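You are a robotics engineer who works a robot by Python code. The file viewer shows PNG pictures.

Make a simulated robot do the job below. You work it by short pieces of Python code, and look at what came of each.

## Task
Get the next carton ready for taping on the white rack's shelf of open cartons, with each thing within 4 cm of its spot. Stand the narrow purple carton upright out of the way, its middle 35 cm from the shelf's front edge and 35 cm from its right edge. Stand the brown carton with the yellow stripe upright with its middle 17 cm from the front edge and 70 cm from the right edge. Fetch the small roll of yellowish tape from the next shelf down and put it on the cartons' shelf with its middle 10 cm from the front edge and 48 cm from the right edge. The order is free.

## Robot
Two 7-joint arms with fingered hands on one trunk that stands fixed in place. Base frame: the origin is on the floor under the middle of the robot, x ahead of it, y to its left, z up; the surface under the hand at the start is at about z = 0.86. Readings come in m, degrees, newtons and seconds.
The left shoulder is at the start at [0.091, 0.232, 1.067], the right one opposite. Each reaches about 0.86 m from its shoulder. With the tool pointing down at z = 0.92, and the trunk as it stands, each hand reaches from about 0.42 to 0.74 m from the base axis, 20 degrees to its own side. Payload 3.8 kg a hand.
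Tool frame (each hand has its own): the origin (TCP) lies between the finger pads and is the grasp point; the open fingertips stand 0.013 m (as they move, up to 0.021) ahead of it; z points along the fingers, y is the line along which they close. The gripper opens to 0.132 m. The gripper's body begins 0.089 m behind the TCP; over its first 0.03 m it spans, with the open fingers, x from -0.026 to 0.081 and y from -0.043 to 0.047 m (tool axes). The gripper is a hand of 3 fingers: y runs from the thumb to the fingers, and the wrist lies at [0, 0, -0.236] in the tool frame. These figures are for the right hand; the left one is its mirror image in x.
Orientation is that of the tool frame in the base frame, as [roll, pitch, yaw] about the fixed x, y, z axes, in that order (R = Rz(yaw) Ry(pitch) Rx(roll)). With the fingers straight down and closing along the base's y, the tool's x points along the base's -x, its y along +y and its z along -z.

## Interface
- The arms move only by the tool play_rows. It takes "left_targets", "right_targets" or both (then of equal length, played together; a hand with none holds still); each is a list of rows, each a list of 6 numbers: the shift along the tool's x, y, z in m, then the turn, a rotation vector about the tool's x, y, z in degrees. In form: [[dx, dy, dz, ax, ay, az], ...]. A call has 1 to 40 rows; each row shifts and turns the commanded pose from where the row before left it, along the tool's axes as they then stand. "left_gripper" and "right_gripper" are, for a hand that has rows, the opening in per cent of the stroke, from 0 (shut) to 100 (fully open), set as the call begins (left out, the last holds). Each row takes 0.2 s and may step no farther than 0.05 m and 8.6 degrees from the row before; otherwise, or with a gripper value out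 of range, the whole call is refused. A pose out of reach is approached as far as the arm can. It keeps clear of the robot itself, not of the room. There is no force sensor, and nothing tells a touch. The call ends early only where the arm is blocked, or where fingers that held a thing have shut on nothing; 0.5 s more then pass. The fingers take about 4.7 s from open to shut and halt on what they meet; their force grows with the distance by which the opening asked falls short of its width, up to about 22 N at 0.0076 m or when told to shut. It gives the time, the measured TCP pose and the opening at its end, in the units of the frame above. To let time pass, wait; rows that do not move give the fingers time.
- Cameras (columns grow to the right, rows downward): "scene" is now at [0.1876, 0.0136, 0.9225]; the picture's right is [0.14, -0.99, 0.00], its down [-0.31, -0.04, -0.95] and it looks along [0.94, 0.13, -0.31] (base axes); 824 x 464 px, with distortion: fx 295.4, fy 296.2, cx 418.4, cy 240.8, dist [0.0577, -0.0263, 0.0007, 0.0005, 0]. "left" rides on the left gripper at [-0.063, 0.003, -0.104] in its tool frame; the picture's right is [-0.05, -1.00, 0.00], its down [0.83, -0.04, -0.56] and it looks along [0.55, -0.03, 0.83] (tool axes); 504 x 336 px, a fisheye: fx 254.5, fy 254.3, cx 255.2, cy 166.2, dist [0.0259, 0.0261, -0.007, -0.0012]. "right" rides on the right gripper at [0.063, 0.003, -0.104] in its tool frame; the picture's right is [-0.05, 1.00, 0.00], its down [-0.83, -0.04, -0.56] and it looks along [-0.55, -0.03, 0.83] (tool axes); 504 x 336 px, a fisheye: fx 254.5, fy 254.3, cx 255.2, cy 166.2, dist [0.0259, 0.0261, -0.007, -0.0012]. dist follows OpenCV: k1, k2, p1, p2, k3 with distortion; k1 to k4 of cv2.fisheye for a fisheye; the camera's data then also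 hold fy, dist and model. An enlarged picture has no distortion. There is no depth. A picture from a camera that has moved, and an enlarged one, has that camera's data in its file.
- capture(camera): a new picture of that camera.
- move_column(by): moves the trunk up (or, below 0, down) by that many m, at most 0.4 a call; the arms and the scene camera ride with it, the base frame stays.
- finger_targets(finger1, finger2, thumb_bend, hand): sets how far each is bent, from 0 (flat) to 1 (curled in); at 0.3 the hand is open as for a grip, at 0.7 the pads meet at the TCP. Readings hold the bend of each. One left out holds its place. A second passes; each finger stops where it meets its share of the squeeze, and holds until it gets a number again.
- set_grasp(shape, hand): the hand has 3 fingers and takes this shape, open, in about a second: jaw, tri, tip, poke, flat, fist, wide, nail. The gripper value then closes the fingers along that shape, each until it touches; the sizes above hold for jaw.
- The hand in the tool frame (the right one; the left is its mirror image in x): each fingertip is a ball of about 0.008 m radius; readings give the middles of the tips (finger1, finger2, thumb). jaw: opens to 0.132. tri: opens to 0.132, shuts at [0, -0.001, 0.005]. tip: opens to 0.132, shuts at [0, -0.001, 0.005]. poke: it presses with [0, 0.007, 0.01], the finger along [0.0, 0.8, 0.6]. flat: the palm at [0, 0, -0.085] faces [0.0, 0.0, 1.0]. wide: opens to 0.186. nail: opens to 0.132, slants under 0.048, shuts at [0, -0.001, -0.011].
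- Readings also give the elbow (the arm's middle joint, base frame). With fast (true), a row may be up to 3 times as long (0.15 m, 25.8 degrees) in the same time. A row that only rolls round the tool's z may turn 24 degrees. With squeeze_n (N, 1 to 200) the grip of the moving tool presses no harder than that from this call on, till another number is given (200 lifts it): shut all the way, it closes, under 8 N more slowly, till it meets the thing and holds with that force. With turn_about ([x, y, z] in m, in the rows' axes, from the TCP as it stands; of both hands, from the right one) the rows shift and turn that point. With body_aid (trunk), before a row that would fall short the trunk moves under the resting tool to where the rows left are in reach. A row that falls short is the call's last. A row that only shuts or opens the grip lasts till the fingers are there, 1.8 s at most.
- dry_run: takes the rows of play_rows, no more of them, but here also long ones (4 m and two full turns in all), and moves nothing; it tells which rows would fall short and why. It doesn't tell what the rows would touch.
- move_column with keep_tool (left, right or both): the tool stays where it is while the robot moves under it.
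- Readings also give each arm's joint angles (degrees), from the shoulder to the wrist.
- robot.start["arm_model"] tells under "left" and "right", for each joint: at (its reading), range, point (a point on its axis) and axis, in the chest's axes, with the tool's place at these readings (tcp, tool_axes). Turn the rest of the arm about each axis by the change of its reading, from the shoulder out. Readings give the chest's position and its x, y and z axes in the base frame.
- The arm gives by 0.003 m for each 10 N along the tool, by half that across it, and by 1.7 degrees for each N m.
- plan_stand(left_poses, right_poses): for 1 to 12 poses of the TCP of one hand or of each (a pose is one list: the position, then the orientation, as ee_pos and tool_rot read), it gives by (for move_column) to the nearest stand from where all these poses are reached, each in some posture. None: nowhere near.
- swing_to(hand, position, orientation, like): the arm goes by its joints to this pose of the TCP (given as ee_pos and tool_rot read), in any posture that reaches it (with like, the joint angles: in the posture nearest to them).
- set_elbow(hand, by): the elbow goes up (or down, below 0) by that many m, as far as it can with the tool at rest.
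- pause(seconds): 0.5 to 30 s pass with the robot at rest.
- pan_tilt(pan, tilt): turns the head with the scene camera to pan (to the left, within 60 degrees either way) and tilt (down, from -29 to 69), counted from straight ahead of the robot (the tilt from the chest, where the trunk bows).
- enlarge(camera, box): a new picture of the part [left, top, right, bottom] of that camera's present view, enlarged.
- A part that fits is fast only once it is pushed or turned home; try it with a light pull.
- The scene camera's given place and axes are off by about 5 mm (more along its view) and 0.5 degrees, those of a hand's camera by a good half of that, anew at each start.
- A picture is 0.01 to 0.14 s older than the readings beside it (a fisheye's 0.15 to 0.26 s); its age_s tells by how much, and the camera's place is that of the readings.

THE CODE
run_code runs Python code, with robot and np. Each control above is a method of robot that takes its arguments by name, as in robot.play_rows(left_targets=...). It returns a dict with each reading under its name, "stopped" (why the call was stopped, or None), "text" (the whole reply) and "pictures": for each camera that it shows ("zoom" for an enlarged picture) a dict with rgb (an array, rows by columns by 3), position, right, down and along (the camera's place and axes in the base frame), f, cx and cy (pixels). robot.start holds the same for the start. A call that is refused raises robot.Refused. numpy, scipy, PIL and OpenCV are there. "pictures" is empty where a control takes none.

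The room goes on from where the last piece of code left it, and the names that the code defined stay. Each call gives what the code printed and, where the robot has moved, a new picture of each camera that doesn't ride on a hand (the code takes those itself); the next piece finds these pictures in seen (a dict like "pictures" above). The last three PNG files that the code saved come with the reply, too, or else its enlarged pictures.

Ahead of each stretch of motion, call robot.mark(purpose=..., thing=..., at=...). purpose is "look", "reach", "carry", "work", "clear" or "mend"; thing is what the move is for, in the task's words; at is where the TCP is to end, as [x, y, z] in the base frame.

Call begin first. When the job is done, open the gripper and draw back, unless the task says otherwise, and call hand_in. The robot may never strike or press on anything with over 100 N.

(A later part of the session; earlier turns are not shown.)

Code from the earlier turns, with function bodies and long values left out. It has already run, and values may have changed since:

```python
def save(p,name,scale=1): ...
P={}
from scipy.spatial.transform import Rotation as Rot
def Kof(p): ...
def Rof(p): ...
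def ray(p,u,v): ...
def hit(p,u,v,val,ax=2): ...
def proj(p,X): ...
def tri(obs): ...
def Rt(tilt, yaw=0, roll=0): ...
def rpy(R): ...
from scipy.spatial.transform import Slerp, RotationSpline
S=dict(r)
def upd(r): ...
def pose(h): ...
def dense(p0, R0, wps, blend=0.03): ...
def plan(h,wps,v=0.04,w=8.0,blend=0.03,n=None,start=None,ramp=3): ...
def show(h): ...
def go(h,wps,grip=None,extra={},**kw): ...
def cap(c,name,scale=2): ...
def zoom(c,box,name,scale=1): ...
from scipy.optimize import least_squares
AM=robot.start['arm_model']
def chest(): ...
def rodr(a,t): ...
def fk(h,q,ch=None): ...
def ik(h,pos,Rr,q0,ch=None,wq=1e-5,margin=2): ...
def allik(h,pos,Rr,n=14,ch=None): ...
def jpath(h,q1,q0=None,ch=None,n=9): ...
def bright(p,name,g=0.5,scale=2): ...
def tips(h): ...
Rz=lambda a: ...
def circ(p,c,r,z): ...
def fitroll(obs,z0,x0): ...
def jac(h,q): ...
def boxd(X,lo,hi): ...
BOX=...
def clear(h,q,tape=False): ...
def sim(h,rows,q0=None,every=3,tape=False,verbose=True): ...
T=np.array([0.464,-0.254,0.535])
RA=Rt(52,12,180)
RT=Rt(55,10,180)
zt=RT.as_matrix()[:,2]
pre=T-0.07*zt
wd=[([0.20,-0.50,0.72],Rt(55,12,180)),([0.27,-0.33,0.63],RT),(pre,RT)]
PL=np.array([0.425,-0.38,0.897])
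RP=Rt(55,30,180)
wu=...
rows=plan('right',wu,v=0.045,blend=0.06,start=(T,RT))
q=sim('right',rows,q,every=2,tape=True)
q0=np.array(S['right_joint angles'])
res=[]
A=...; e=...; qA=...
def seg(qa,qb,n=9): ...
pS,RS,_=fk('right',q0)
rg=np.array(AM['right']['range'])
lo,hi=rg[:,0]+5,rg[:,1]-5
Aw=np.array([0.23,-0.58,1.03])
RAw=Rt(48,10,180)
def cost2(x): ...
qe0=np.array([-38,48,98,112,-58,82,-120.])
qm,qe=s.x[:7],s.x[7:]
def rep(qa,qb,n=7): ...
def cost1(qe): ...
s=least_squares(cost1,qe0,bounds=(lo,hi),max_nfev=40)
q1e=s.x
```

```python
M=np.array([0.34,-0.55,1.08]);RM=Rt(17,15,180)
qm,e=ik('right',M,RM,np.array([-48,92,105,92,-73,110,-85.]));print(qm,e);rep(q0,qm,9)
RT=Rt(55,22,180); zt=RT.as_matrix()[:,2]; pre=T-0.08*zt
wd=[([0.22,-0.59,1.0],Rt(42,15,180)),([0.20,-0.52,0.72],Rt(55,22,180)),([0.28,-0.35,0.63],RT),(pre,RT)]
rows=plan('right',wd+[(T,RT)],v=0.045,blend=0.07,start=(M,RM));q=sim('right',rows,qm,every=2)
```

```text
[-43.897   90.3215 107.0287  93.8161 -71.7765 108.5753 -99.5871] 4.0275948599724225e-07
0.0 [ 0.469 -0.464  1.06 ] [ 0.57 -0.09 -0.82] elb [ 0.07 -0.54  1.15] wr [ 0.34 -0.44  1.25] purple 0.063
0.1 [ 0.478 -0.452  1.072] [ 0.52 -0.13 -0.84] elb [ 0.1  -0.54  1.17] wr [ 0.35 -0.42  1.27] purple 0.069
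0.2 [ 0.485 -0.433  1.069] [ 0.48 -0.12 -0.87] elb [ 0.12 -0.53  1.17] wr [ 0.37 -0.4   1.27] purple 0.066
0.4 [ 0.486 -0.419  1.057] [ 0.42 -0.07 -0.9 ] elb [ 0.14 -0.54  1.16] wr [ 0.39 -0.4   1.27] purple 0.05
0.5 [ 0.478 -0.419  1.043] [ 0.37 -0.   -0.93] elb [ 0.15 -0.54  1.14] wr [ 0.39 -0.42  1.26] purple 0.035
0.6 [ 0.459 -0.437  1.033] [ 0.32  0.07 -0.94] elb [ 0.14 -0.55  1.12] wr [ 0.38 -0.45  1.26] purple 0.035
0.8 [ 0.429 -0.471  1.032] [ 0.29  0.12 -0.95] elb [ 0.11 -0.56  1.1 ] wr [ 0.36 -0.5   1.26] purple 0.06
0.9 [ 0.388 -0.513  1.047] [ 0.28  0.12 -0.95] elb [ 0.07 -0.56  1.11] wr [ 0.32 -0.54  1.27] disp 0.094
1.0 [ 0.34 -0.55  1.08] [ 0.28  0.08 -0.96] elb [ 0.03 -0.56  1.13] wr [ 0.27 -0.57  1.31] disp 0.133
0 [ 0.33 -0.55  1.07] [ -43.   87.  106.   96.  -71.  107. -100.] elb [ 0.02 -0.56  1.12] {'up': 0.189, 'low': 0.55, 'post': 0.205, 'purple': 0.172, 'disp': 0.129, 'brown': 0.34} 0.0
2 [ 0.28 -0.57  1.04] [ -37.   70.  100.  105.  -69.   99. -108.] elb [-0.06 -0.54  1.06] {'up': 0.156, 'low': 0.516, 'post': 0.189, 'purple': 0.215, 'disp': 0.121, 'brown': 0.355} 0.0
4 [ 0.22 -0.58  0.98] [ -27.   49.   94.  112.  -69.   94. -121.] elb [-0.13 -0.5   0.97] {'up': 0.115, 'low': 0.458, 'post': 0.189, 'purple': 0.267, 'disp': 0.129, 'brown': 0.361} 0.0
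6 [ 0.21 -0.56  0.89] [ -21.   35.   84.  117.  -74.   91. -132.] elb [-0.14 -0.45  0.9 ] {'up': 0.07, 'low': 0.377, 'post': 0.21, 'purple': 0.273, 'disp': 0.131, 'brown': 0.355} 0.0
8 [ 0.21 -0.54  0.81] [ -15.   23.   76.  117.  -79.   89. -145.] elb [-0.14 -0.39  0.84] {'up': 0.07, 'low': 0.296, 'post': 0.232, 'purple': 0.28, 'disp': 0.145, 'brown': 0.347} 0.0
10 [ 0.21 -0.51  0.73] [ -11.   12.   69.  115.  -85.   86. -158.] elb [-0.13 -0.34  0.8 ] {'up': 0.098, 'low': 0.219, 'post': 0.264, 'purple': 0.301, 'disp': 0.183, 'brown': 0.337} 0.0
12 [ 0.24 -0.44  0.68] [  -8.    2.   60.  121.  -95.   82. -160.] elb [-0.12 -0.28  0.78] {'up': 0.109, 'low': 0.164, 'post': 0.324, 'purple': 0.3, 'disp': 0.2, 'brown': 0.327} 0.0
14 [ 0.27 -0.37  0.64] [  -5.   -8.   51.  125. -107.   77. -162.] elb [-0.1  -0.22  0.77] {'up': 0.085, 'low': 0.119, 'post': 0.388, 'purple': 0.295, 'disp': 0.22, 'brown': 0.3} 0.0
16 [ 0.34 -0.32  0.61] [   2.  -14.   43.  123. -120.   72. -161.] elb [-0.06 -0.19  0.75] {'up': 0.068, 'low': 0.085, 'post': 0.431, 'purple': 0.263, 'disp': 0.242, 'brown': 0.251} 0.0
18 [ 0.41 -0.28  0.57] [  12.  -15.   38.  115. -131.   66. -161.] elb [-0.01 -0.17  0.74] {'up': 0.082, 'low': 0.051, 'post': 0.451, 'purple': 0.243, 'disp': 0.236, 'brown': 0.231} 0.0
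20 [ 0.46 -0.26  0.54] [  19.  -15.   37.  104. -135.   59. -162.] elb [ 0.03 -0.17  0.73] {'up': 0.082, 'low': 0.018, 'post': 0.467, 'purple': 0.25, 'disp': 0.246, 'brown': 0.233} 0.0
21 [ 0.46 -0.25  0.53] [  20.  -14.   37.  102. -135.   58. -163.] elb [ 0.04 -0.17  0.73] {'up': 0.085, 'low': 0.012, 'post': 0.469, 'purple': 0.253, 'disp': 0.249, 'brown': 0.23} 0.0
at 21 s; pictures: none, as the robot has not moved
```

```python
for M_,RM_ in [([0.33,-0.56,1.10],Rt(20,15,180)),([0.29,-0.59,1.10],Rt(28,20,180))]:
  for q1 in [-50,-62]:
    qm_,e=ik('right',np.array(M_),RM_,np.array([q1,85,118,92,-70,105,-100.]));print(M_,np.round(qm_),e)
    qs=[q0+(qm_-q0)*a for a in np.linspace(0,1,15)];print(' swing',min(min(clear('right',q).values()) for q in qs),min(fk('right',q)[0][2] for q in qs))
    for y1,y2,y3 in [(15,22,22),(0,0,5),(25,30,10),(0,0,25)]:
        RT_=Rt(55,y3,180)
        wd=[([0.22,-0.59,1.0],Rt(42,y1,180)),([0.20,-0.52,0.72],Rt(55,y2,180)),([0.28,-0.35,0.63],RT_),(T-0.08*RT_.as_matrix()[:,2],RT_),(T,RT_)]
        q=sim('right',plan('right',wd,v=0.045,blend=0.07,start=(np.array(M_),RM_)),qm_,verbose=False);print('  ',y1,y2,y3,np.round(q),np.round(fk('right',q)[2][3],2))
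```

```text
[0.33, -0.56, 1.1] [ -52.   88.  115.   92.  -69.  107. -103.] 1.4385531234190287e-07
 swing 0.026 1.0301209517763
   15 22 22 [  18.  -11.   32.  102. -134.   55. -159.] [ 0.02 -0.19  0.73]
   0 0 5 [  16.  -20.   30.  105. -148.   41. -146.] [ 0.01 -0.14  0.74]
   25 30 10 [  18.  -20.   34.  105. -143.   47. -154.] [ 0.02 -0.14  0.74]
   0 0 25 [  18.   -8.   31.  101. -132.   56. -160.] [ 0.02 -0.21  0.72]
[0.33, -0.56, 1.1] [ -59.   86.  118.   92.  -67.  103. -104.] 1.55390626879003e-07
 swing 0.013 1.0157977790574517
   15 22 22 [  16.   -7.   27.  102. -133.   52. -155.] [ 0.01 -0.21  0.72]
   0 0 5 [  16.  -20.   29.  105. -148.   41. -146.] [ 0.01 -0.14  0.74]
   25 30 10 [  15.  -17.   29.  105. -144.   44. -149.] [ 0.01 -0.16  0.73]
   0 0 25 [  15.   -4.   26.  101. -131.   53. -156.] [ 0.02 -0.23  0.72]
[0.29, -0.59, 1.1] [ -46.   79.  111.   90.  -66.  106. -116.] 5.854159428558616e-07
 swing 0.008 1.02006489800386
   15 22 22 [  19.  -12.   34.  102. -135.   56. -160.] [ 0.03 -0.18  0.73]
   0 0 5 [  16.  -20.   29.  105. -148.   41. -146.] [ 0.01 -0.14  0.74]
   25 30 10 [  18.  -20.   34.  105. -143.   47. -154.] [ 0.02 -0.14  0.74]
   0 0 25 [  18.   -9.   32.  101. -132.   58. -161.] [ 0.03 -0.2   0.72]
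[0.29, -0.59, 1.1] [ -52.   78.  112.   90.  -63.  102. -117.] 6.962627539247133e-07
 swing -0.005 1.0048317319046645
   15 22 22 [  16.   -9.   29.  102. -134.   53. -157.] [ 0.02 -0.2   0.72]
   0 0 5 [  16.  -20.   29.  105. -148.   41. -146.] [ 0.01 -0.14  0.74]
   25 30 10 [  17.  -18.   31.  105. -143.   46. -152.] [ 0.02 -0.15  0.74]
   0 0 25 [  16.   -6.   27.  101. -131.   54. -157.] [ 0.02 -0.22  0.72]
at 21 s; pictures: none, as the robot has not moved
```

```python
M=np.array([0.335,-0.555,1.10]);RM=Rt(20,10,180)
qm,e=ik('right',M,RM,np.array([-50,85,118,92,-70,105,-100.]));print(qm,e);rep(q0,qm,9)
robot.mark(purpose="reach", thing="small roll of yellowish tape", at=[float(a) for a in T])
r=upd(robot.swing_to(hand='right',position=[float(a) for a in M],orientation=rpy(RM),like=[float(a) for a in qm])); show('right')
for t1,t2,y1,y2,y3 in [(42,55,0,0,25),(42,55,0,0,35),(42,55,0,-10,35),(30,35,5,10,30),(60,70,5,10,30),(42,55,10,22,35)]:
    RT_=Rt(55,y3,180)
    wd=[([0.22,-0.59,1.0],Rt(t1,y1,180)),([0.20,-0.52,0.72],Rt(t2,y2,180)),([0.29,-0.38,0.63],RT_),(T-0.08*RT_.as_matrix()[:,2],RT_),(T,RT_)]
    rows=plan('right',wd,v=0.045,blend=0.07)
    q=sim('right',rows,verbose=False);print(t1,t2,y1,y2,y3,np.round(q),np.round(fk('right',q)[2][3],2),robot.dry_run(right_targets=rows)['text'].split('\n')[0])
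```

```text
[-52.5452  88.1925 115.3973  93.5963 -70.0995 105.7209 -96.4474] 1.3183338117725352e-07
0.0 [ 0.469 -0.464  1.06 ] [ 0.57 -0.09 -0.82] elb [ 0.07 -0.54  1.15] wr [ 0.34 -0.44  1.25] purple 0.063
0.1 [ 0.479 -0.449  1.071] [ 0.53 -0.12 -0.84] elb [ 0.1  -0.54  1.17] wr [ 0.36 -0.42  1.27] purple 0.069
0.2 [ 0.488 -0.426  1.067] [ 0.48 -0.1  -0.87] elb [ 0.13 -0.53  1.17] wr [ 0.37 -0.4   1.27] purple 0.061
0.4 [ 0.49  -0.411  1.053] [ 0.43 -0.04 -0.9 ] elb [ 0.15 -0.54  1.15] wr [ 0.39 -0.4   1.27] purple 0.043
0.5 [ 0.48  -0.413  1.039] [ 0.38  0.04 -0.93] elb [ 0.15 -0.54  1.13] wr [ 0.39 -0.42  1.26] purple 0.028
0.6 [ 0.459 -0.436  1.031] [ 0.34  0.11 -0.93] elb [ 0.13 -0.55  1.11] wr [ 0.38 -0.46  1.25] purple 0.034
0.8 [ 0.426 -0.475  1.034] [ 0.33  0.15 -0.93] elb [ 0.1  -0.56  1.1 ] wr [ 0.35 -0.51  1.25] purple 0.066
0.9 [ 0.382 -0.52   1.056] [ 0.33  0.13 -0.93] elb [ 0.06 -0.56  1.11] wr [ 0.3  -0.55  1.28] disp 0.102
1.0 [ 0.335 -0.555  1.1  ] [ 0.34  0.06 -0.94] elb [ 0.02 -0.55  1.14] wr [ 0.26 -0.57  1.32] disp 0.155
t 27.8 stopped None {'ee_pos': [0.3348, -0.5549, 1.1012], 'tool_rot': [179.9, -19.8, 10.2], 'opening': 0.1321, 'bend': [0.3, 0.3, 0.3], 'fingertips': [[0.0125, 0.074, 0.0048], [-0.0118, 0.0729, 0.0049], [0.0003, -0.075, 0.0039]], 'joint angles': [-50.4, 88.8, 115.0, 93.2, -70.7, 107.4, -96.1], 'elbow': [0.0209, -0.5537, 1.1359]} [0.0466, -0.0002, 1.0508] [-0.353, 0.128]
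42 55 0 0 25 [  18.   -9.   32.  101. -133.   58. -160.] [ 0.03 -0.2   0.72] every row is in reach
42 55 0 0 35 [  19.   -1.   30.   97. -125.   63. -164.] [ 0.04 -0.24  0.72] every row is in reach
42 55 0 -10 35 [  19.   -0.   28.   97. -125.   62. -163.] [ 0.03 -0.25  0.72] every row is in reach
30 35 5 10 30 [  15.    3.   21.   99. -125.   53. -155.] [ 0.01 -0.26  0.72] every row is in reach
60 70 5 10 30 [  23.  -11.   39.  100. -132.   66. -167.] [ 0.05 -0.19  0.72] every row is in reach
42 55 10 22 35 [  19.   -2.   30.   97. -126.   64. -164.] [ 0.04 -0.24  0.72] every row is in reach
at 28 s; pictures: scene
```

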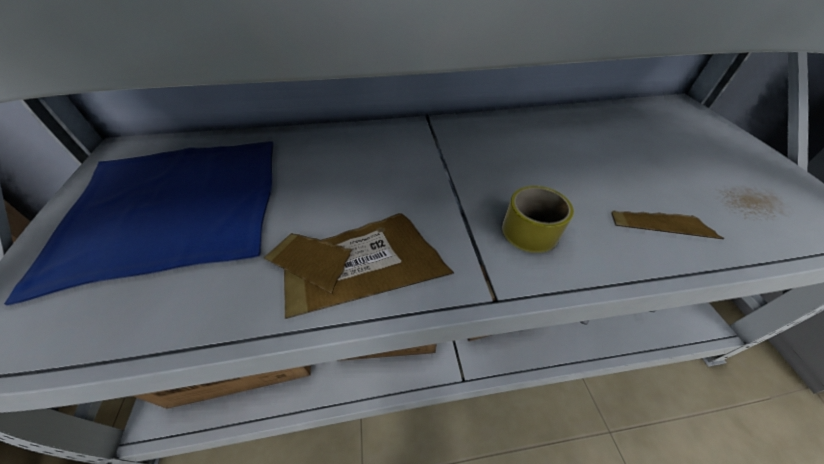

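```python
RT=Rt(50,30,180); zt=RT.as_matrix()[:,2]; pre=T-0.085*zt
wd=[([0.22,-0.58,1.0],Rt(28,10,180)),([0.20,-0.52,0.72],Rt(36,14,180)),([0.28,-0.38,0.625],Rt(49,27,180)),(pre,RT)]
rows=plan('right',wd,v=0.045,blend=0.07)
q=np.array(S['right_joint angles']);mc=1
for row in rows:
    q=sim('right',[row],q,verbose=False);c=clear('right',q);k=min(c,key=c.get);mc=min(mc,c[k]);print(np.round(fk('right',q)[0],2),np.round(q),k,c[k])
d=robot.dry_run(right_targets=rows);print(d['text'])
if mc>0.04 and 'fall short' not in d['text']:
    go('right',wd,v=0.045,blend=0.07)
    p=cap('right','r8'); bright(p,'r8',0.7)
```

```text
[ 0.33 -0.56  1.09] [-50.  87. 114.  95. -70. 106. -97.] disp 0.15
[ 0.31 -0.56  1.08] [-48.  81. 110.  99. -69. 103. -98.] disp 0.141
[ 0.28 -0.57  1.05] [ -46.   73.  106.  105.  -69.  100. -101.] disp 0.135
[ 0.25 -0.57  1.02] [ -42.   64.  102.  110.  -69.   98. -105.] disp 0.135
[ 0.23 -0.57  0.98] [ -39.   56.   96.  115.  -71.   95. -109.] up 0.122
[ 0.22 -0.57  0.94] [ -36.   50.   90.  120.  -74.   91. -113.] up 0.098
[ 0.21 -0.56  0.9 ] [ -33.   44.   84.  124.  -78.   88. -116.] up 0.08
[ 0.21 -0.55  0.85] [ -31.   38.   77.  126.  -83.   85. -119.] up 0.078
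[ 0.21 -0.54  0.81] [ -28.   33.   71.  127.  -88.   82. -124.] up 0.08
[ 0.2  -0.53  0.77] [ -26.   27.   65.  127.  -92.   79. -129.] up 0.09
[ 0.21 -0.51  0.73] [ -24.   22.   59.  127.  -96.   76. -134.] up 0.103
[ 0.22 -0.48  0.69] [ -21.   18.   53.  127. -100.   73. -139.] up 0.095
[ 0.24 -0.45  0.67] [ -19.   15.   48.  127. -102.   71. -143.] up 0.083
[ 0.26 -0.42  0.65] [ -16.   12.   43.  126. -104.   68. -148.] up 0.075
[ 0.28 -0.38  0.63] [ -13.   10.   38.  124. -108.   66. -150.] up 0.068
[ 0.31 -0.36  0.62] [  -9.    8.   33.  123. -113.   65. -150.] up 0.061
[ 0.35 -0.33  0.61] [  -3.    7.   29.  121. -119.   64. -147.] up 0.06
[ 0.38 -0.31  0.6 ] [   1.    7.   26.  119. -124.   64. -145.] up 0.062
[ 0.4  -0.29  0.59] [   5.    6.   24.  118. -127.   63. -144.] up 0.048
[ 0.41 -0.29  0.59] [   6.    6.   23.  117. -128.   63. -144.] up 0.044
every row is in reach
right fingertips at the last pose, as now bent (base frame): [[0.457, -0.344, 0.595], [0.444, -0.352, 0.577], [0.376, -0.219, 0.587]]
t 32.1 stopped None {'ee_pos': [0.4093, -0.2833, 0.5889], 'tool_rot': [179.8, -50.0, 29.9], 'opening': 0.1321, 'bend': [0.3, 0.3, 0.3], 'fingertips': [[0.0125, 0.074, 0.0048], [-0.0118, 0.0729, 0.0049], [0.0003, -0.075, 0.0039]], 'joint angles': [6.1, 5.8, 22.6, 116.3, -129.0, 62.6, -143.2], 'elbow': [-0.0314, -0.2846, 0.7339]} [0.0464, 0.0009, 1.0539] [-0.353, 0.128]
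at 32 s; pictures: scene, r8.png
```

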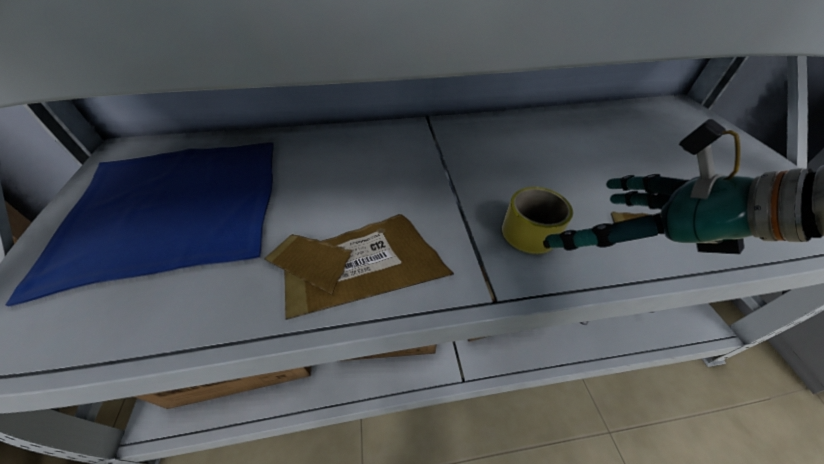

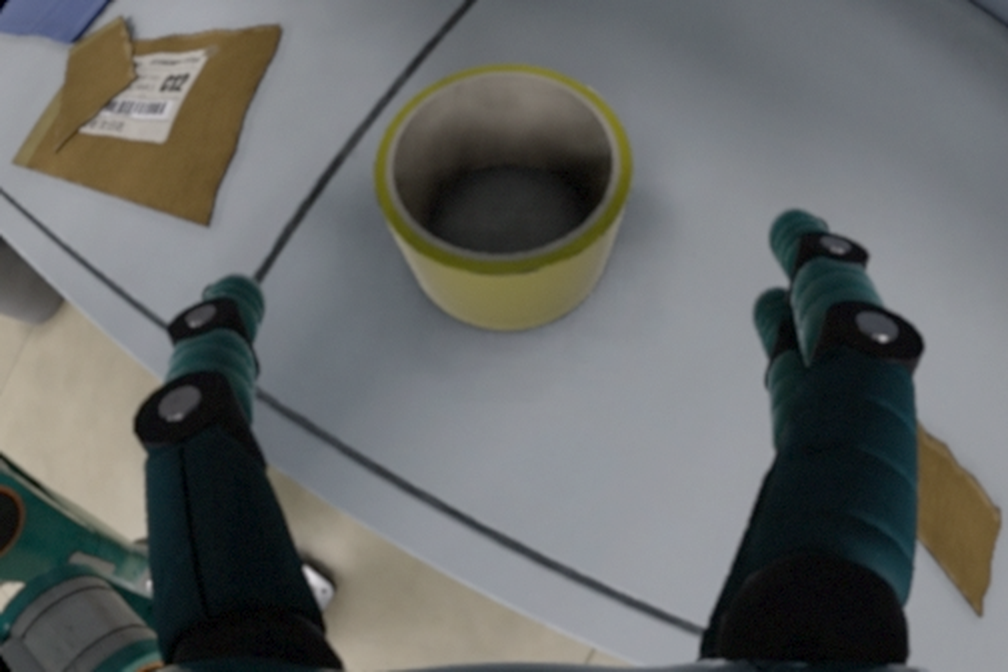

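```python
o8=(P['r8'],[(375,172),(400,108),(505,65),(600,96),(633,165),(605,233),(505,274),(410,240)],[(450,317),(505,332),(560,317),(590,290)])
x,e=fitroll([o8],0.5,[.46,-.25,.04,.56]);print(x,e)
print(tri([(P['r8'],209/2,225/2),(P['s4'],907/2,547/2)]))
c=np.array([(x[0]-0.002+0.464)/2,(x[1]-0.254)/2,0.535])
assert np.linalg.norm(c-T)<0.008
p0,R0=pose('right');zt=R0.as_matrix()[:,2]
GT=c-0.003*zt
robot.mark(purpose="reach", thing="small roll of yellowish tape", at=[float(a) for a in GT])
go('right',[(GT,RT)],grip=88,v=0.03,ramp=2)
r=upd(robot.play_rows(right_targets=[[0]*6],right_gripper=0,squeeze_n=12)); show('right'); print(tips('right'))
p=cap('right','r9'); bright(p,'r9',0.7)
```

```text
[ 0.4654 -0.2509  0.0437  0.5627] 0.0010438843779350393
(array([ 0.4053, -0.1078,  0.5035]), [array([-0. ,  0.7]), array([-0.2, -0.4])])
t 33.6 stopped None {'ee_pos': [0.4632, -0.2555, 0.5374], 'tool_rot': [179.8, -50.0, 30.2], 'opening': 0.1154, 'bend': [0.35, 0.35, 0.35], 'fingertips': [[0.0124, 0.0655, 0.006], [-0.0119, 0.0652, 0.0057], [-0.0008, -0.066, 0.005]], 'joint angles': [15.0, 4.7, 19.2, 101.9, -132.7, 55.8, -146.7], 'elbow': [0.0199, -0.2747, 0.7211]} [0.046, 0.001, 1.0515] [-0.353, 0.128]
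t 35.6 stopped None {'ee_pos': [0.4633, -0.2555, 0.5373], 'tool_rot': [179.9, -50.0, 30.2], 'opening': 0.0807, 'bend': [0.46, 0.46, 0.45], 'fingertips': [[0.0119, 0.0467, 0.005], [-0.0113, 0.0469, 0.0049], [0.0003, -0.0527, 0.004]], 'joint angles': [15.1, 4.7, 19.2, 101.9, -132.8, 55.8, -146.7], 'elbow': [0.0199, -0.2747, 0.7211]} [0.046, 0.001, 1.0515] [-0.353, 0.128]
[[ 0.4967 -0.2901  0.5433]
 [ 0.4838 -0.2978  0.5255]
 [ 0.4397 -0.2083  0.5349]]
at 36 s; pictures: scene, r9.png
```

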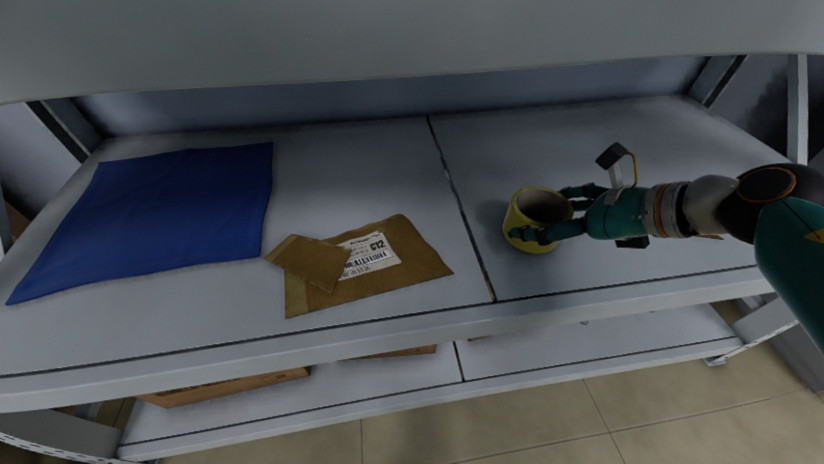

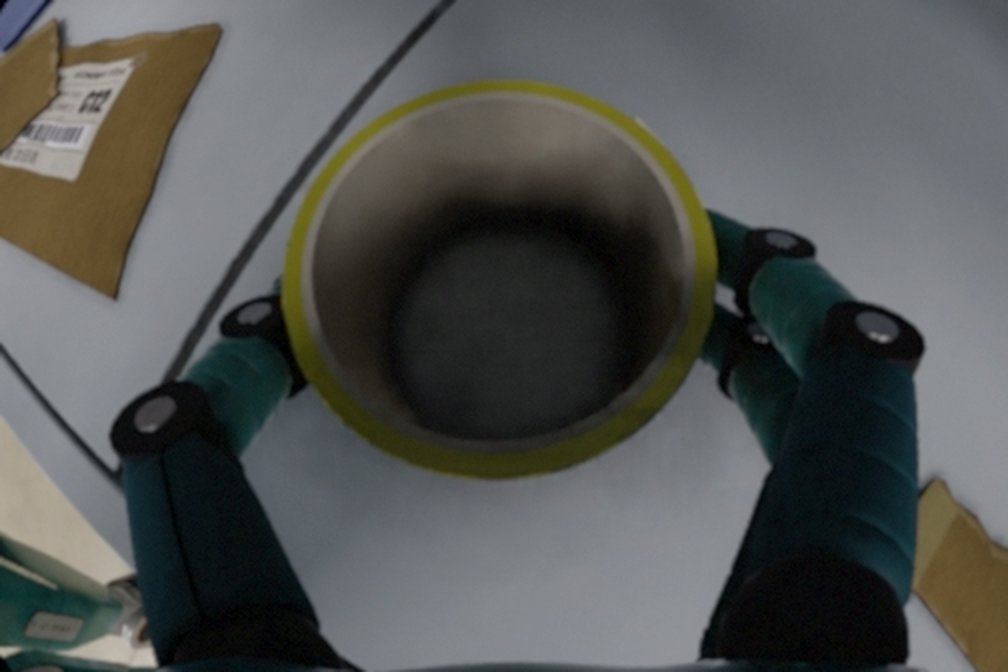

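```python
print(tri([(P['r7'],449/2,324/2),(P['right0'],597/2,230/2),(P['r6'],457/2,541/2),(P['s3z'],754/1.5,645/1.5)]))
p0,R0=pose('right')
PL=np.array([0.424,-0.384,0.8975]);RP=Rt(50,30,180)
wu=[(p0+[-0.01,-0.005,0.04],RT),([0.30,-0.36,0.605],Rt(50,27,180)),([0.20,-0.49,0.70],Rt(50,20,180)),([0.215,-0.57,0.985],Rt(50,20,180)),([0.41,-0.395,0.985],RP),(PL+[0,0,0.02],RP)]
rows=plan('right',wu,v=0.04,blend=0.06);print(len(rows))
q=np.array(S['right_joint angles']);mc=1
for i,row in enumerate(rows):
    q=sim('right',[row],q,verbose=False);c=clear('right',q,True);k=min(c,key=c.get)
    if 3<i<len(rows)-4: mc=min(mc,c[k])
    print(np.round(fk('right',q)[0],3),np.round(q),k,c[k])
d=robot.dry_run(right_targets=rows);print(d['text'])
if mc>0.035 and 'fall short' not in d['text']:
    robot.mark(purpose="carry", thing="small roll of yellowish tape", at=[float(a) for a in PL])
    go('right',wu,v=0.04,blend=0.06)
    upd(robot.pan_tilt(pan=-25,tilt=0)); show('right')
    p=cap('right','r10'); bright(p,'r10',0.7)
    p=cap('scene','s5')
```

```text
(array([ 0.4798, -0.4208,  0.8579]), [array([1.3, 1.8]), array([-0.9,  2.3]), array([-2.2,  1.7]), array([-1.8,  3.1])])
28
[ 0.461 -0.256  0.545] [  15.    5.   19.  104. -133.   57. -145.] low -0.01
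[ 0.452 -0.261  0.564] [  13.    5.   20.  108. -133.   60. -143.] low 0.009
[ 0.425 -0.278  0.578] [   9.    6.   22.  113. -130.   61. -143.] low 0.023
[ 0.394 -0.298  0.587] [   3.    6.   24.  117. -126.   62. -145.] low 0.032
[ 0.362 -0.319  0.593] [  -2.    7.   27.  119. -121.   62. -147.] low 0.038
[ 0.33  -0.341  0.6  ] [  -6.    8.   30.  120. -115.   62. -150.] low 0.045
[ 0.301 -0.364  0.611] [ -11.    8.   33.  121. -109.   63. -153.] low 0.058
[ 0.277 -0.39   0.626] [ -14.    9.   38.  122. -104.   64. -154.] up 0.08
[ 0.256 -0.416  0.646] [ -17.   11.   42.  122.  -98.   65. -155.] up 0.089
[ 0.236 -0.443  0.665] [ -20.   12.   47.  122.  -93.   67. -156.] up 0.103
[ 0.217 -0.469  0.687] [ -22.   14.   52.  121.  -88.   68. -156.] up 0.105
[ 0.206 -0.49   0.717] [ -25.   17.   56.  120.  -83.   70. -155.] up 0.093
[ 0.203 -0.505  0.753] [ -27.   20.   61.  121.  -79.   72. -151.] up 0.078
[ 0.205 -0.515  0.79 ] [ -28.   23.   66.  122.  -75.   73. -147.] up 0.066
[ 0.207 -0.526  0.827] [ -30.   27.   71.  122.  -71.   75. -144.] up 0.063
[ 0.209 -0.536  0.865] [ -32.   31.   76.  121.  -67.   76. -141.] up 0.061
[ 0.211 -0.547  0.902] [ -34.   35.   81.  119.  -63.   78. -138.] up 0.066
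[ 0.213 -0.556  0.939] [ -36.   40.   86.  116.  -59.   80. -136.] up 0.081
[ 0.229 -0.554  0.973] [ -37.   44.   89.  115.  -57.   80. -132.] up 0.093
[ 0.258 -0.531  0.984] [ -37.   48.   89.  118.  -57.   77. -127.] up 0.085
[ 0.287 -0.505  0.984] [ -37.   52.   88.  122.  -59.   72. -123.] disp 0.069
[ 0.315 -0.479  0.984] [ -37.   56.   86.  125.  -61.   68. -118.] disp 0.048
[ 0.344 -0.453  0.984] [ -36.   61.   84.  127.  -63.   64. -114.] disp 0.04
[ 0.373 -0.427  0.984] [ -36.   67.   81.  128.  -65.   59. -109.] disp 0.053
[ 0.4   -0.403  0.971] [ -36.   73.   77.  129.  -69.   54. -105.] up 0.055
[ 0.418 -0.388  0.947] [ -36.   76.   71.  130.  -73.   47. -103.] up 0.031
[ 0.422 -0.385  0.925] [ -37.   77.   67.  130.  -76.   43. -103.] up 0.009
[ 0.424 -0.383  0.917] [ -37.   77.   65.  130.  -77.   41. -103.] up 0.001
every row is in reach
right fingertips at the last pose, as now bent (base frame): [[0.457, -0.421, 0.923], [0.443, -0.429, 0.904], [0.399, -0.339, 0.915]]
t 41.7 stopped None {'ee_pos': [0.4246, -0.3864, 0.9151], 'tool_rot': [-179.4, -50.2, 29.6], 'opening': 0.0799, 'bend': [0.47, 0.46, 0.45], 'fingertips': [[0.0119, 0.0461, 0.0057], [-0.0113, 0.0469, 0.0049], [0.0003, -0.0527, 0.004]], 'joint angles': [-34.3, 76.6, 63.0, 129.8, -77.3, 42.4, -103.3], 'elbow': [-0.0215, -0.5564, 1.0592]} [0.0454, -0.0007, 1.0533] [-0.353, 0.128]
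t 43.2 stopped None {'ee_pos': [0.4244, -0.3866, 0.9152], 'tool_rot': [-179.3, -50.2, 29.6], 'opening': 0.0799, 'bend': [0.47, 0.46, 0.45], 'fingertips': [[0.0119, 0.0461, 0.0057], [-0.0113, 0.0469, 0.0049], [0.0003, -0.0527, 0.004]], 'joint angles': [-34.3, 76.6, 63.1, 129.8, -77.3, 42.5, -103.3], 'elbow': [-0.0215, -0.5564, 1.0592]} [0.0454, -0.0007, 1.0533] [-0.353, 0.128]
at 43 s; pictures: scene, r10.png, s5.png
```

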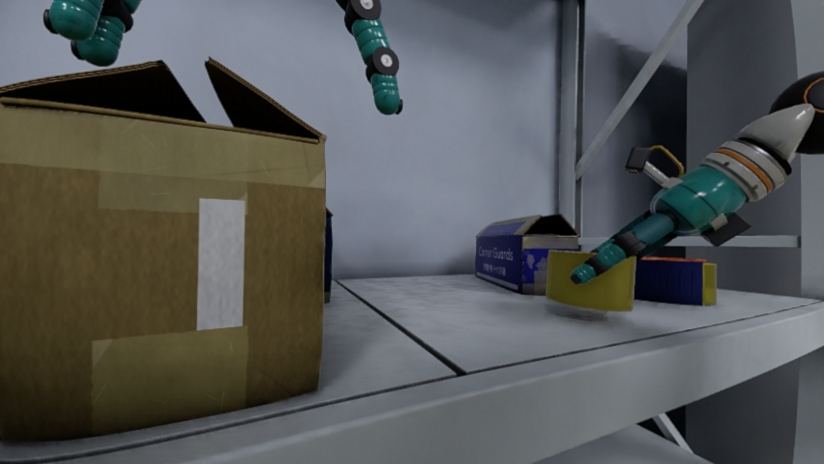

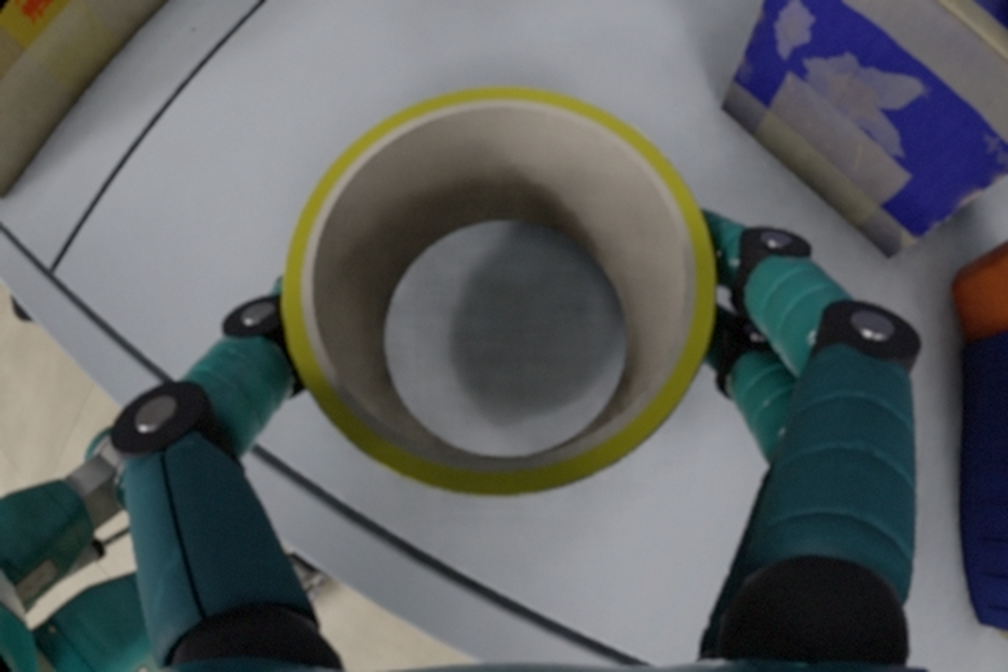

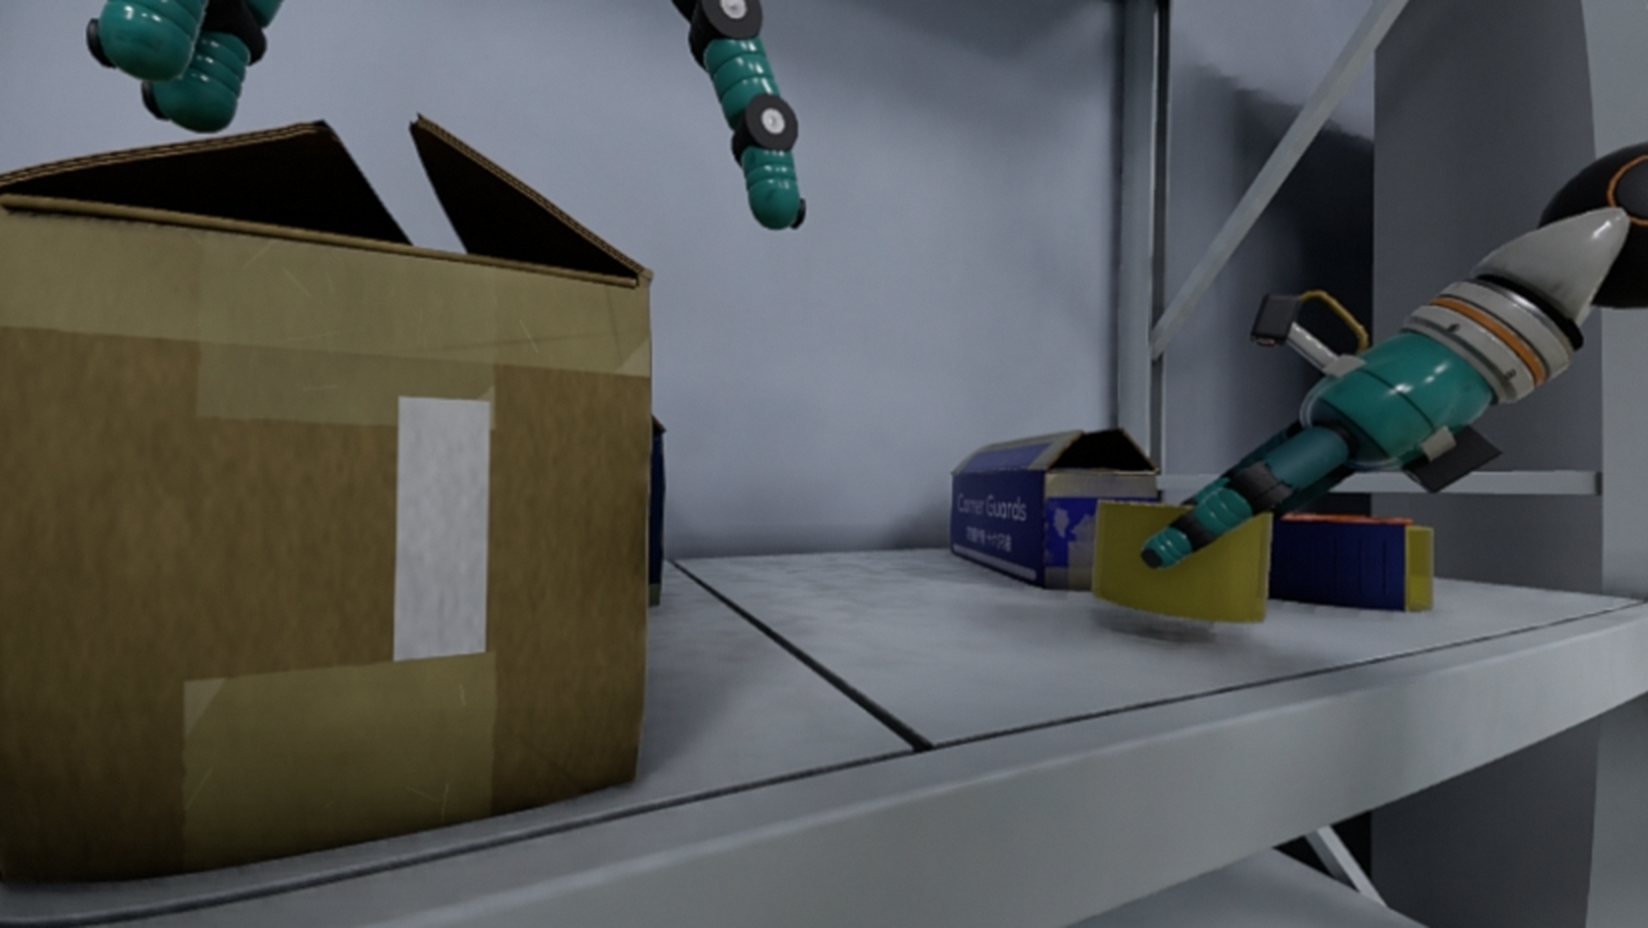

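```python
robot.mark(purpose="carry", thing="small roll of yellowish tape", at=[0.424,-0.385,0.895])
go('right',[([0.424,-0.385,0.8948],RP)],v=0.01,ramp=2)
p0,R0=pose('right');zt=R0.as_matrix()[:,2]
endR=np.array([0.29,-0.50,1.03])
wr=[(p0-0.07*zt+[0,0,0.01],RP),(endR,Rt(50,25,180))]
RL=Rt(0,0,0); hov=np.array([0.48,0.002,1.052])
rr=plan('right',wr,v=0.035); rl=plan('left',[(hov,RL)],n=len(rr))
d=robot.dry_run(right_targets=rr,left_targets=rl);print(d['text'])
sim('right',rr)
print(robot.dry_run(left_targets=plan('left',[(hov,RL),([0.48,0.002,0.995],RL),([0.475,0.0,1.015],RL),([0.475,-0.162,1.015],RL),([0.482,-0.162,0.995],RL)]))['text'])
sim('left',plan('left',[(hov,RL),([0.48,0.002,0.995],RL),([0.475,0.0,1.015],RL),([0.475,-0.162,1.015],RL),([0.482,-0.162,0.995],RL)]))
z=zoom('scene',[520,220,680,350],'s6z',1.5)
```

```text
t 44.3 stopped None {'ee_pos': [0.4232, -0.3844, 0.8984], 'tool_rot': [179.3, -50.1, 30.6], 'opening': 0.08, 'bend': [0.47, 0.46, 0.45], 'fingertips': [[0.0116, 0.0461, 0.006], [-0.0113, 0.0469, 0.0049], [0.0003, -0.0527, 0.004]], 'joint angles': [-34.6, 76.5, 59.5, 130.6, -80.5, 39.4, -103.3], 'elbow': [-0.0247, -0.5561, 1.0542]} [0.0454, -0.0006, 1.0533] [-0.353, 0.128]
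every row is in reach
left fingertips at the last pose, as now bent (base frame): [[0.491, 0.076, 1.047], [0.467, 0.076, 1.047], [0.479, -0.073, 1.048]]
right fingertips at the last pose, as now bent (base frame): [[0.321, -0.537, 1.034], [0.306, -0.544, 1.016], [0.271, -0.451, 1.026]]
0 [ 0.42 -0.39  0.9 ] [ -35.   75.   61.  131.  -79.   41. -104.] elb [-0.03 -0.56  1.05] {'up': 0.019, 'low': 0.38, 'post': 0.319, 'purple': 0.051, 'disp': 0.06, 'brown': 0.199} 0.0
3 [ 0.37 -0.42  0.96] [ -36.   65.   77.  130.  -67.   57. -111.] elb [-0.08 -0.54  1.04] {'up': 0.077, 'low': 0.438, 'post': 0.3, 'purple': 0.104, 'disp': 0.043, 'brown': 0.235} 0.0
6 [ 0.31 -0.48  1.01] [ -38.   57.   91.  122.  -57.   72. -118.] elb [-0.12 -0.52  1.03] {'up': 0.13, 'low': 0.491, 'post': 0.274, 'purple': 0.168, 'disp': 0.078, 'brown': 0.304} 0.0
8 [ 0.29 -0.5   1.03] [ -38.   56.   94.  119.  -55.   76. -120.] elb [-0.12 -0.51  1.03] {'up': 0.144, 'low': 0.505, 'post': 0.258, 'purple': 0.187, 'disp': 0.1, 'brown': 0.324} 0.0
every row is in reach
left fingertips at the last pose, as now bent (base frame): [[0.493, -0.088, 0.99], [0.469, -0.088, 0.99], [0.481, -0.237, 0.991]]
0 [ 0.38 -0.03  1.05] [140.  41. -66. 100. -62. 102.   5.] elb [0.38 0.26 1.21] {'up': 0.162, 'low': 0.523, 'post': 0.735, 'purple': 0.333, 'disp': 0.441, 'brown': -0.02} 0.0
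3 [ 0.47 -0.    1.05] [137.  42. -68.  86. -69. 105. -11.] elb [0.39 0.27 1.19] {'up': 0.159, 'low': 0.52, 'post': 0.765, 'purple': 0.33, 'disp': 0.466, 'brown': -0.02} 0.0
6 [ 0.47 -0.07  1.01] [137.  31. -71.  77. -72. 102. -10.] elb [0.39 0.21 1.18] {'up': 0.128, 'low': 0.489, 'post': 0.694, 'purple': 0.256, 'disp': 0.389, 'brown': -0.021} 0.0
9 [ 0.48 -0.16  1.  ] [141.  13. -73.  55. -74. 101. -16.] elb [0.37 0.11 1.17] {'up': 0.117, 'low': 0.478, 'post': 0.605, 'purple': 0.168, 'disp': 0.299, 'brown': -0.025} 0.0
10 [ 0.48 -0.16  0.99] [140.  13. -73.  55. -75. 100. -16.] elb [0.37 0.11 1.17] {'up': 0.108, 'low': 0.469, 'post': 0.606, 'purple': 0.168, 'disp': 0.297, 'brown': -0.025} 0.0
at 44 s; pictures: scene, s6z.png
```

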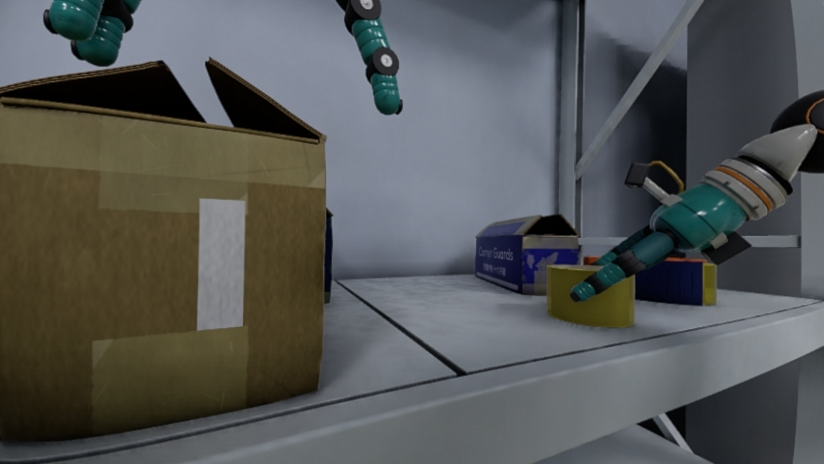

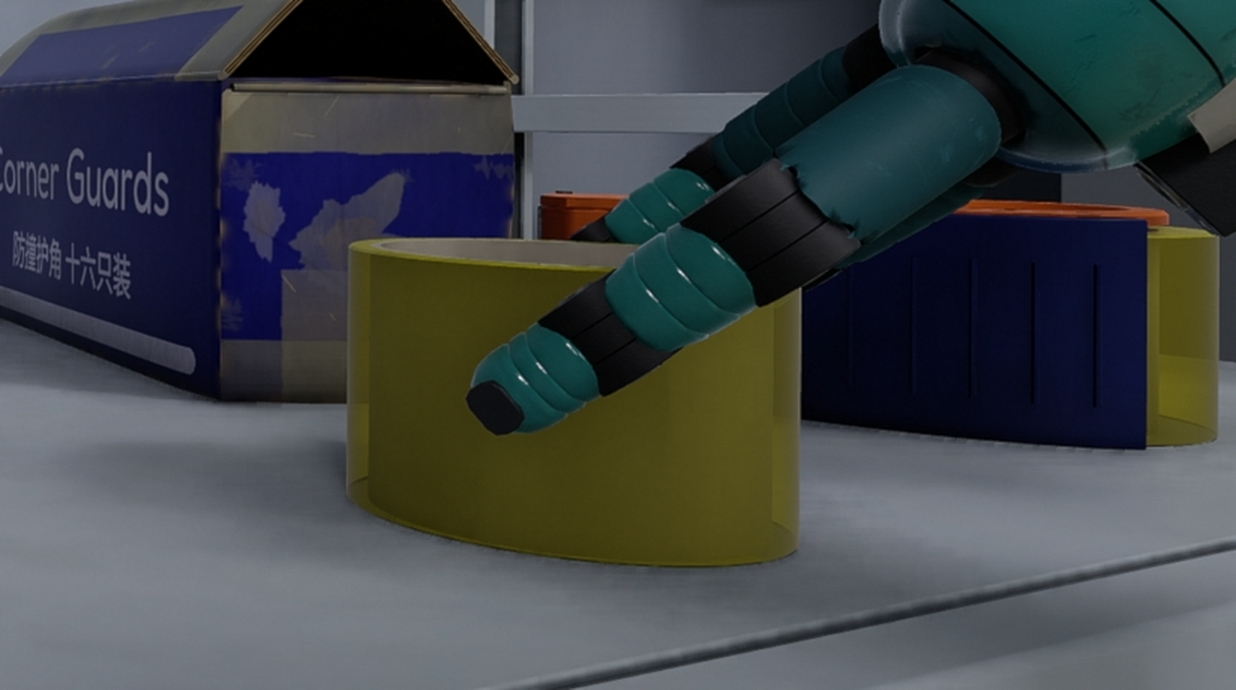

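```python
robot.mark(purpose="clear", thing="small roll of yellowish tape", at=[float(a) for a in endR])
upd(robot.play_rows(right_targets=[[0]*6],right_gripper=85)); show('right')
go('right',wr,grip=100,v=0.035)
p=cap('right','r11'); bright(p,'r11',0.7)
robot.mark(purpose="reach", thing="brown carton with the yellow stripe", at=[0.48,0.002,0.995])
upd(robot.set_grasp(shape='wide',hand='left')); show('left')
go('left',[([0.48,0.002,1.045],RL)],grip=88,v=0.035)
print(tips('left'))
p=cap('left','l1'); bright(p,'l1',0.6)
```

```text
t 45.8 stopped None {'ee_pos': [0.4224, -0.3839, 0.896], 'tool_rot': [179.5, -49.9, 30.3], 'opening': 0.1109, 'bend': [0.36, 0.36, 0.37], 'fingertips': [[0.0122, 0.0629, 0.0066], [-0.0118, 0.0643, 0.0054], [0.0, -0.0658, 0.0045]], 'joint angles': [-34.6, 76.5, 59.4, 130.6, -80.6, 39.4, -103.2], 'elbow': [-0.0247, -0.5561, 1.0542]} [0.0454, -0.0007, 1.0533] [-0.353, 0.128]
t 48.2 stopped None {'ee_pos': [0.2917, -0.5012, 1.03], 'tool_rot': [-179.9, -50.3, 25.0], 'opening': 0.1322, 'bend': [0.29, 0.3, 0.3], 'fingertips': [[0.0119, 0.0736, 0.0054], [-0.0117, 0.0738, 0.0051], [0.0006, -0.0741, 0.0036]], 'joint angles': [-39.3, 56.5, 95.2, 118.7, -53.9, 75.4, -120.1], 'elbow': [-0.1278, -0.513, 1.0334]} [0.0461, -0.0001, 1.0503] [-0.353, 0.128]
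t 49.1 stopped None {'ee_pos': [0.3717, -0.0302, 1.0486], 'tool_rot': [180.0, 0.0, -180.0], 'opening': 0.1856, 'bend': [0.03, 0.03, 0.0], 'fingertips': [[-0.0127, 0.1019, -0.0117], [0.0123, 0.1016, -0.0117], [0.0003, -0.1025, -0.0151]], 'joint angles': [141.3, 40.9, -65.5, 100.8, -61.3, 101.6, 6.9], 'elbow': [0.3808, 0.2616, 1.2094]} [0.0458, 0.0, 1.0504] [-0.353, 0.128]
t 50.7 stopped None {'ee_pos': [0.4789, 0.0014, 1.0442], 'tool_rot': [180.0, -0.1, -180.0], 'opening': 0.1625, 'bend': [0.15, 0.15, 0.05], 'fingertips': [[-0.0128, 0.0902, -0.0048], [0.0119, 0.0896, -0.0046], [-0.0006, -0.0898, -0.0055]], 'joint angles': [138.6, 43.1, -71.4, 84.5, -67.4, 103.7, -13.9], 'elbow': [0.3846, 0.2734, 1.1975]} [0.0466, -0.0006, 1.0535] [-0.353, 0.128]
[[ 0.4917  0.0916  1.049 ]
 [ 0.467   0.091   1.0488]
 [ 0.4795 -0.0884  1.0497]]
at 51 s; pictures: scene, r11.png, l1.png
```

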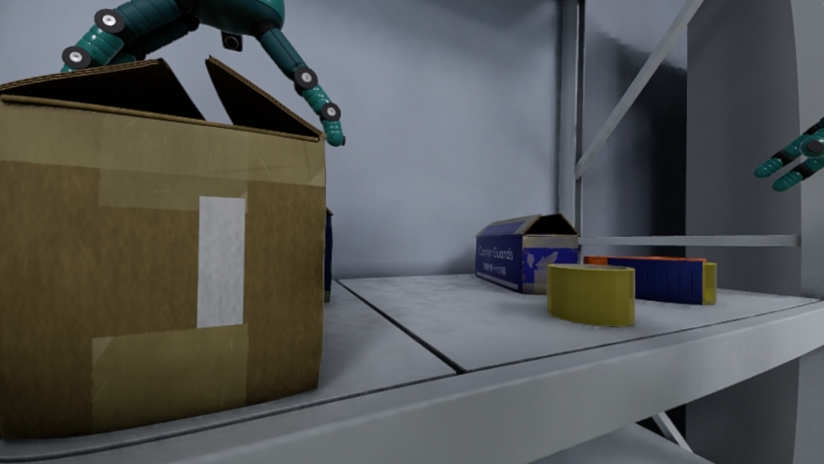

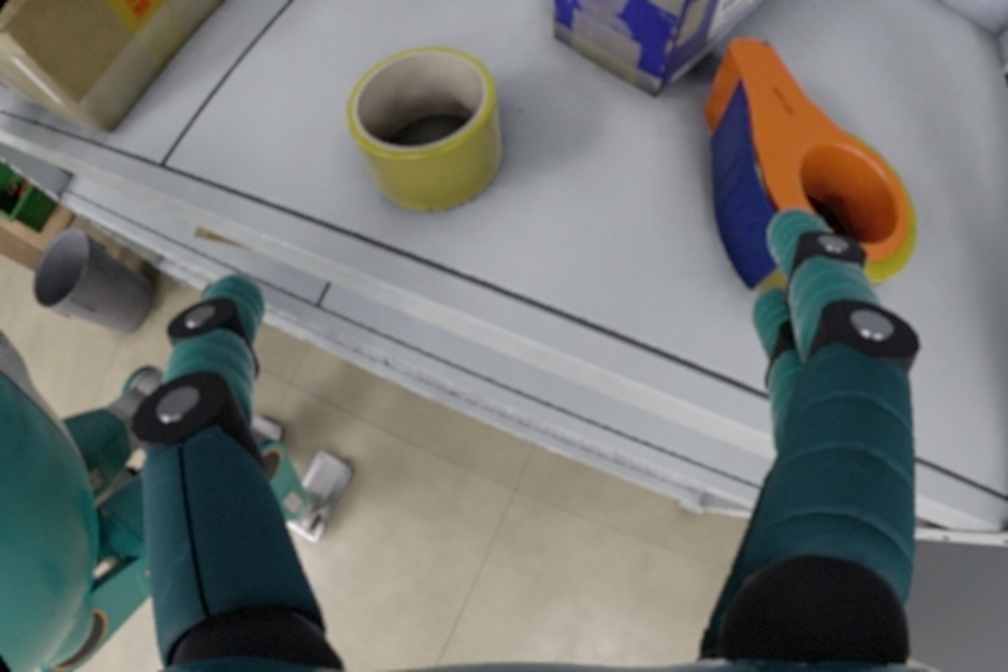

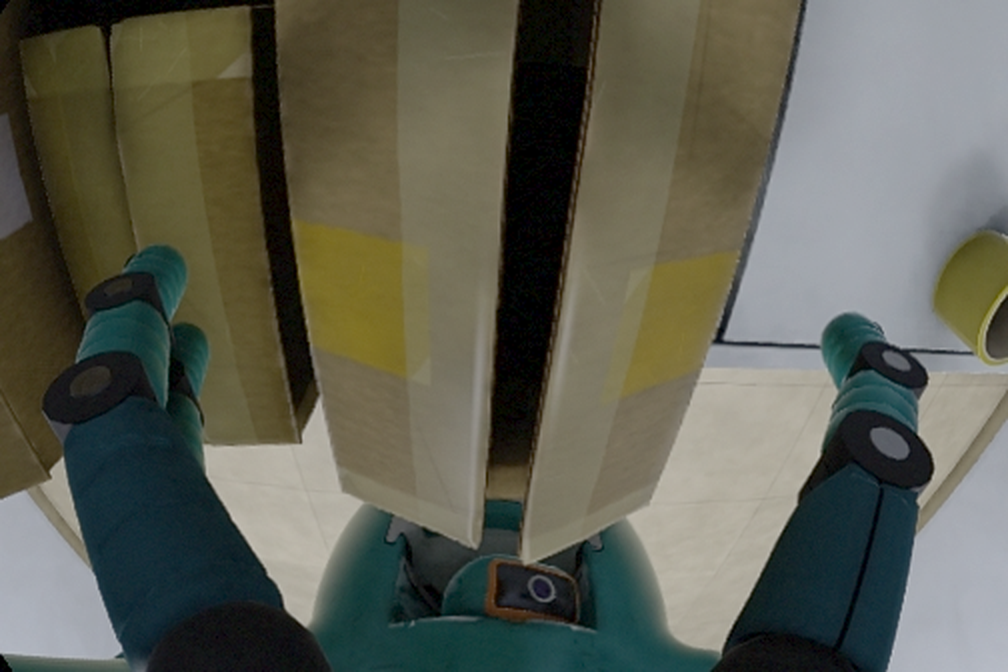

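```python
p=P['l1']
print('tape',fitroll([(P['r11'],[(347,110),(380,62),(435,47),(485,68),(497,100),(460,140),(410,158),(365,145)],[(385,196),(425,212),(470,200),(500,165)])],0.861,[.42,-.38,.044,.92]))
print('FL',tri([(p,342/2,490/2),(P['s2'],398/2,245/2)]))
print('FR',tri([(p,650/2,502/2),(P['s2'],892/2,280/2),(P['left0'],625/2,287/2)]))
print('neigh FR',tri([(p,301/2,442/2),(P['s2'],302/2,324/2),(P['left0'],184/2,226/2)]))
for uv in [(274,10),(288,200),(312,350),(342,490),(802,10),(740,252),(700,370),(650,502)]: print(uv,hit(p,uv[0]/2,uv[1]/2,1.014))
for uv in [(251,10),(260,200),(280,340),(301,442)]: print('n',uv,hit(p,uv[0]/2,uv[1]/2,0.992))
z=zoom('left',[100,0,430,120],'l1a'); bright(z,'l1a',0.6)
```

```text
tape (array([ 0.425 , -0.3795,  0.0445,  0.9219]), np.float64(0.0015418252616286252))
FL (array([0.3642, 0.0707, 1.0145]), [array([-0.8,  1.3]), array([1.8, 2.6])])
FR (array([ 0.3619, -0.0657,  1.0141]), [array([0. , 2.1]), array([1.5, 1. ]), array([-1.4, -2.4])])
neigh FR (array([0.3683, 0.0949, 0.9924]), [array([0.3, 1.8]), array([3.2, 4.3]), array([-2. ,  0.2])])
(274, 10) [0.5478 0.0668 1.014 ]
(288, 200) [0.4944 0.0678 1.014 ]
(312, 350) [0.441  0.0683 1.014 ]
(342, 490) [0.3656 0.0699 1.014 ]
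(802, 10) [ 0.5577 -0.0701  1.014 ]
(740, 252) [ 0.4849 -0.0674  1.014 ]
(700, 370) [ 0.4393 -0.0658  1.014 ]
(650, 502) [ 0.3649 -0.0649  1.014 ]
n (251, 10) [0.5497 0.0845 0.992 ]
n (260, 200) [0.4869 0.0886 0.992 ]
n (280, 340) [0.4286 0.0917 0.992 ]
n (301, 442) [0.3704 0.0948 0.992 ]
at 51 s; pictures: l1a.png
```

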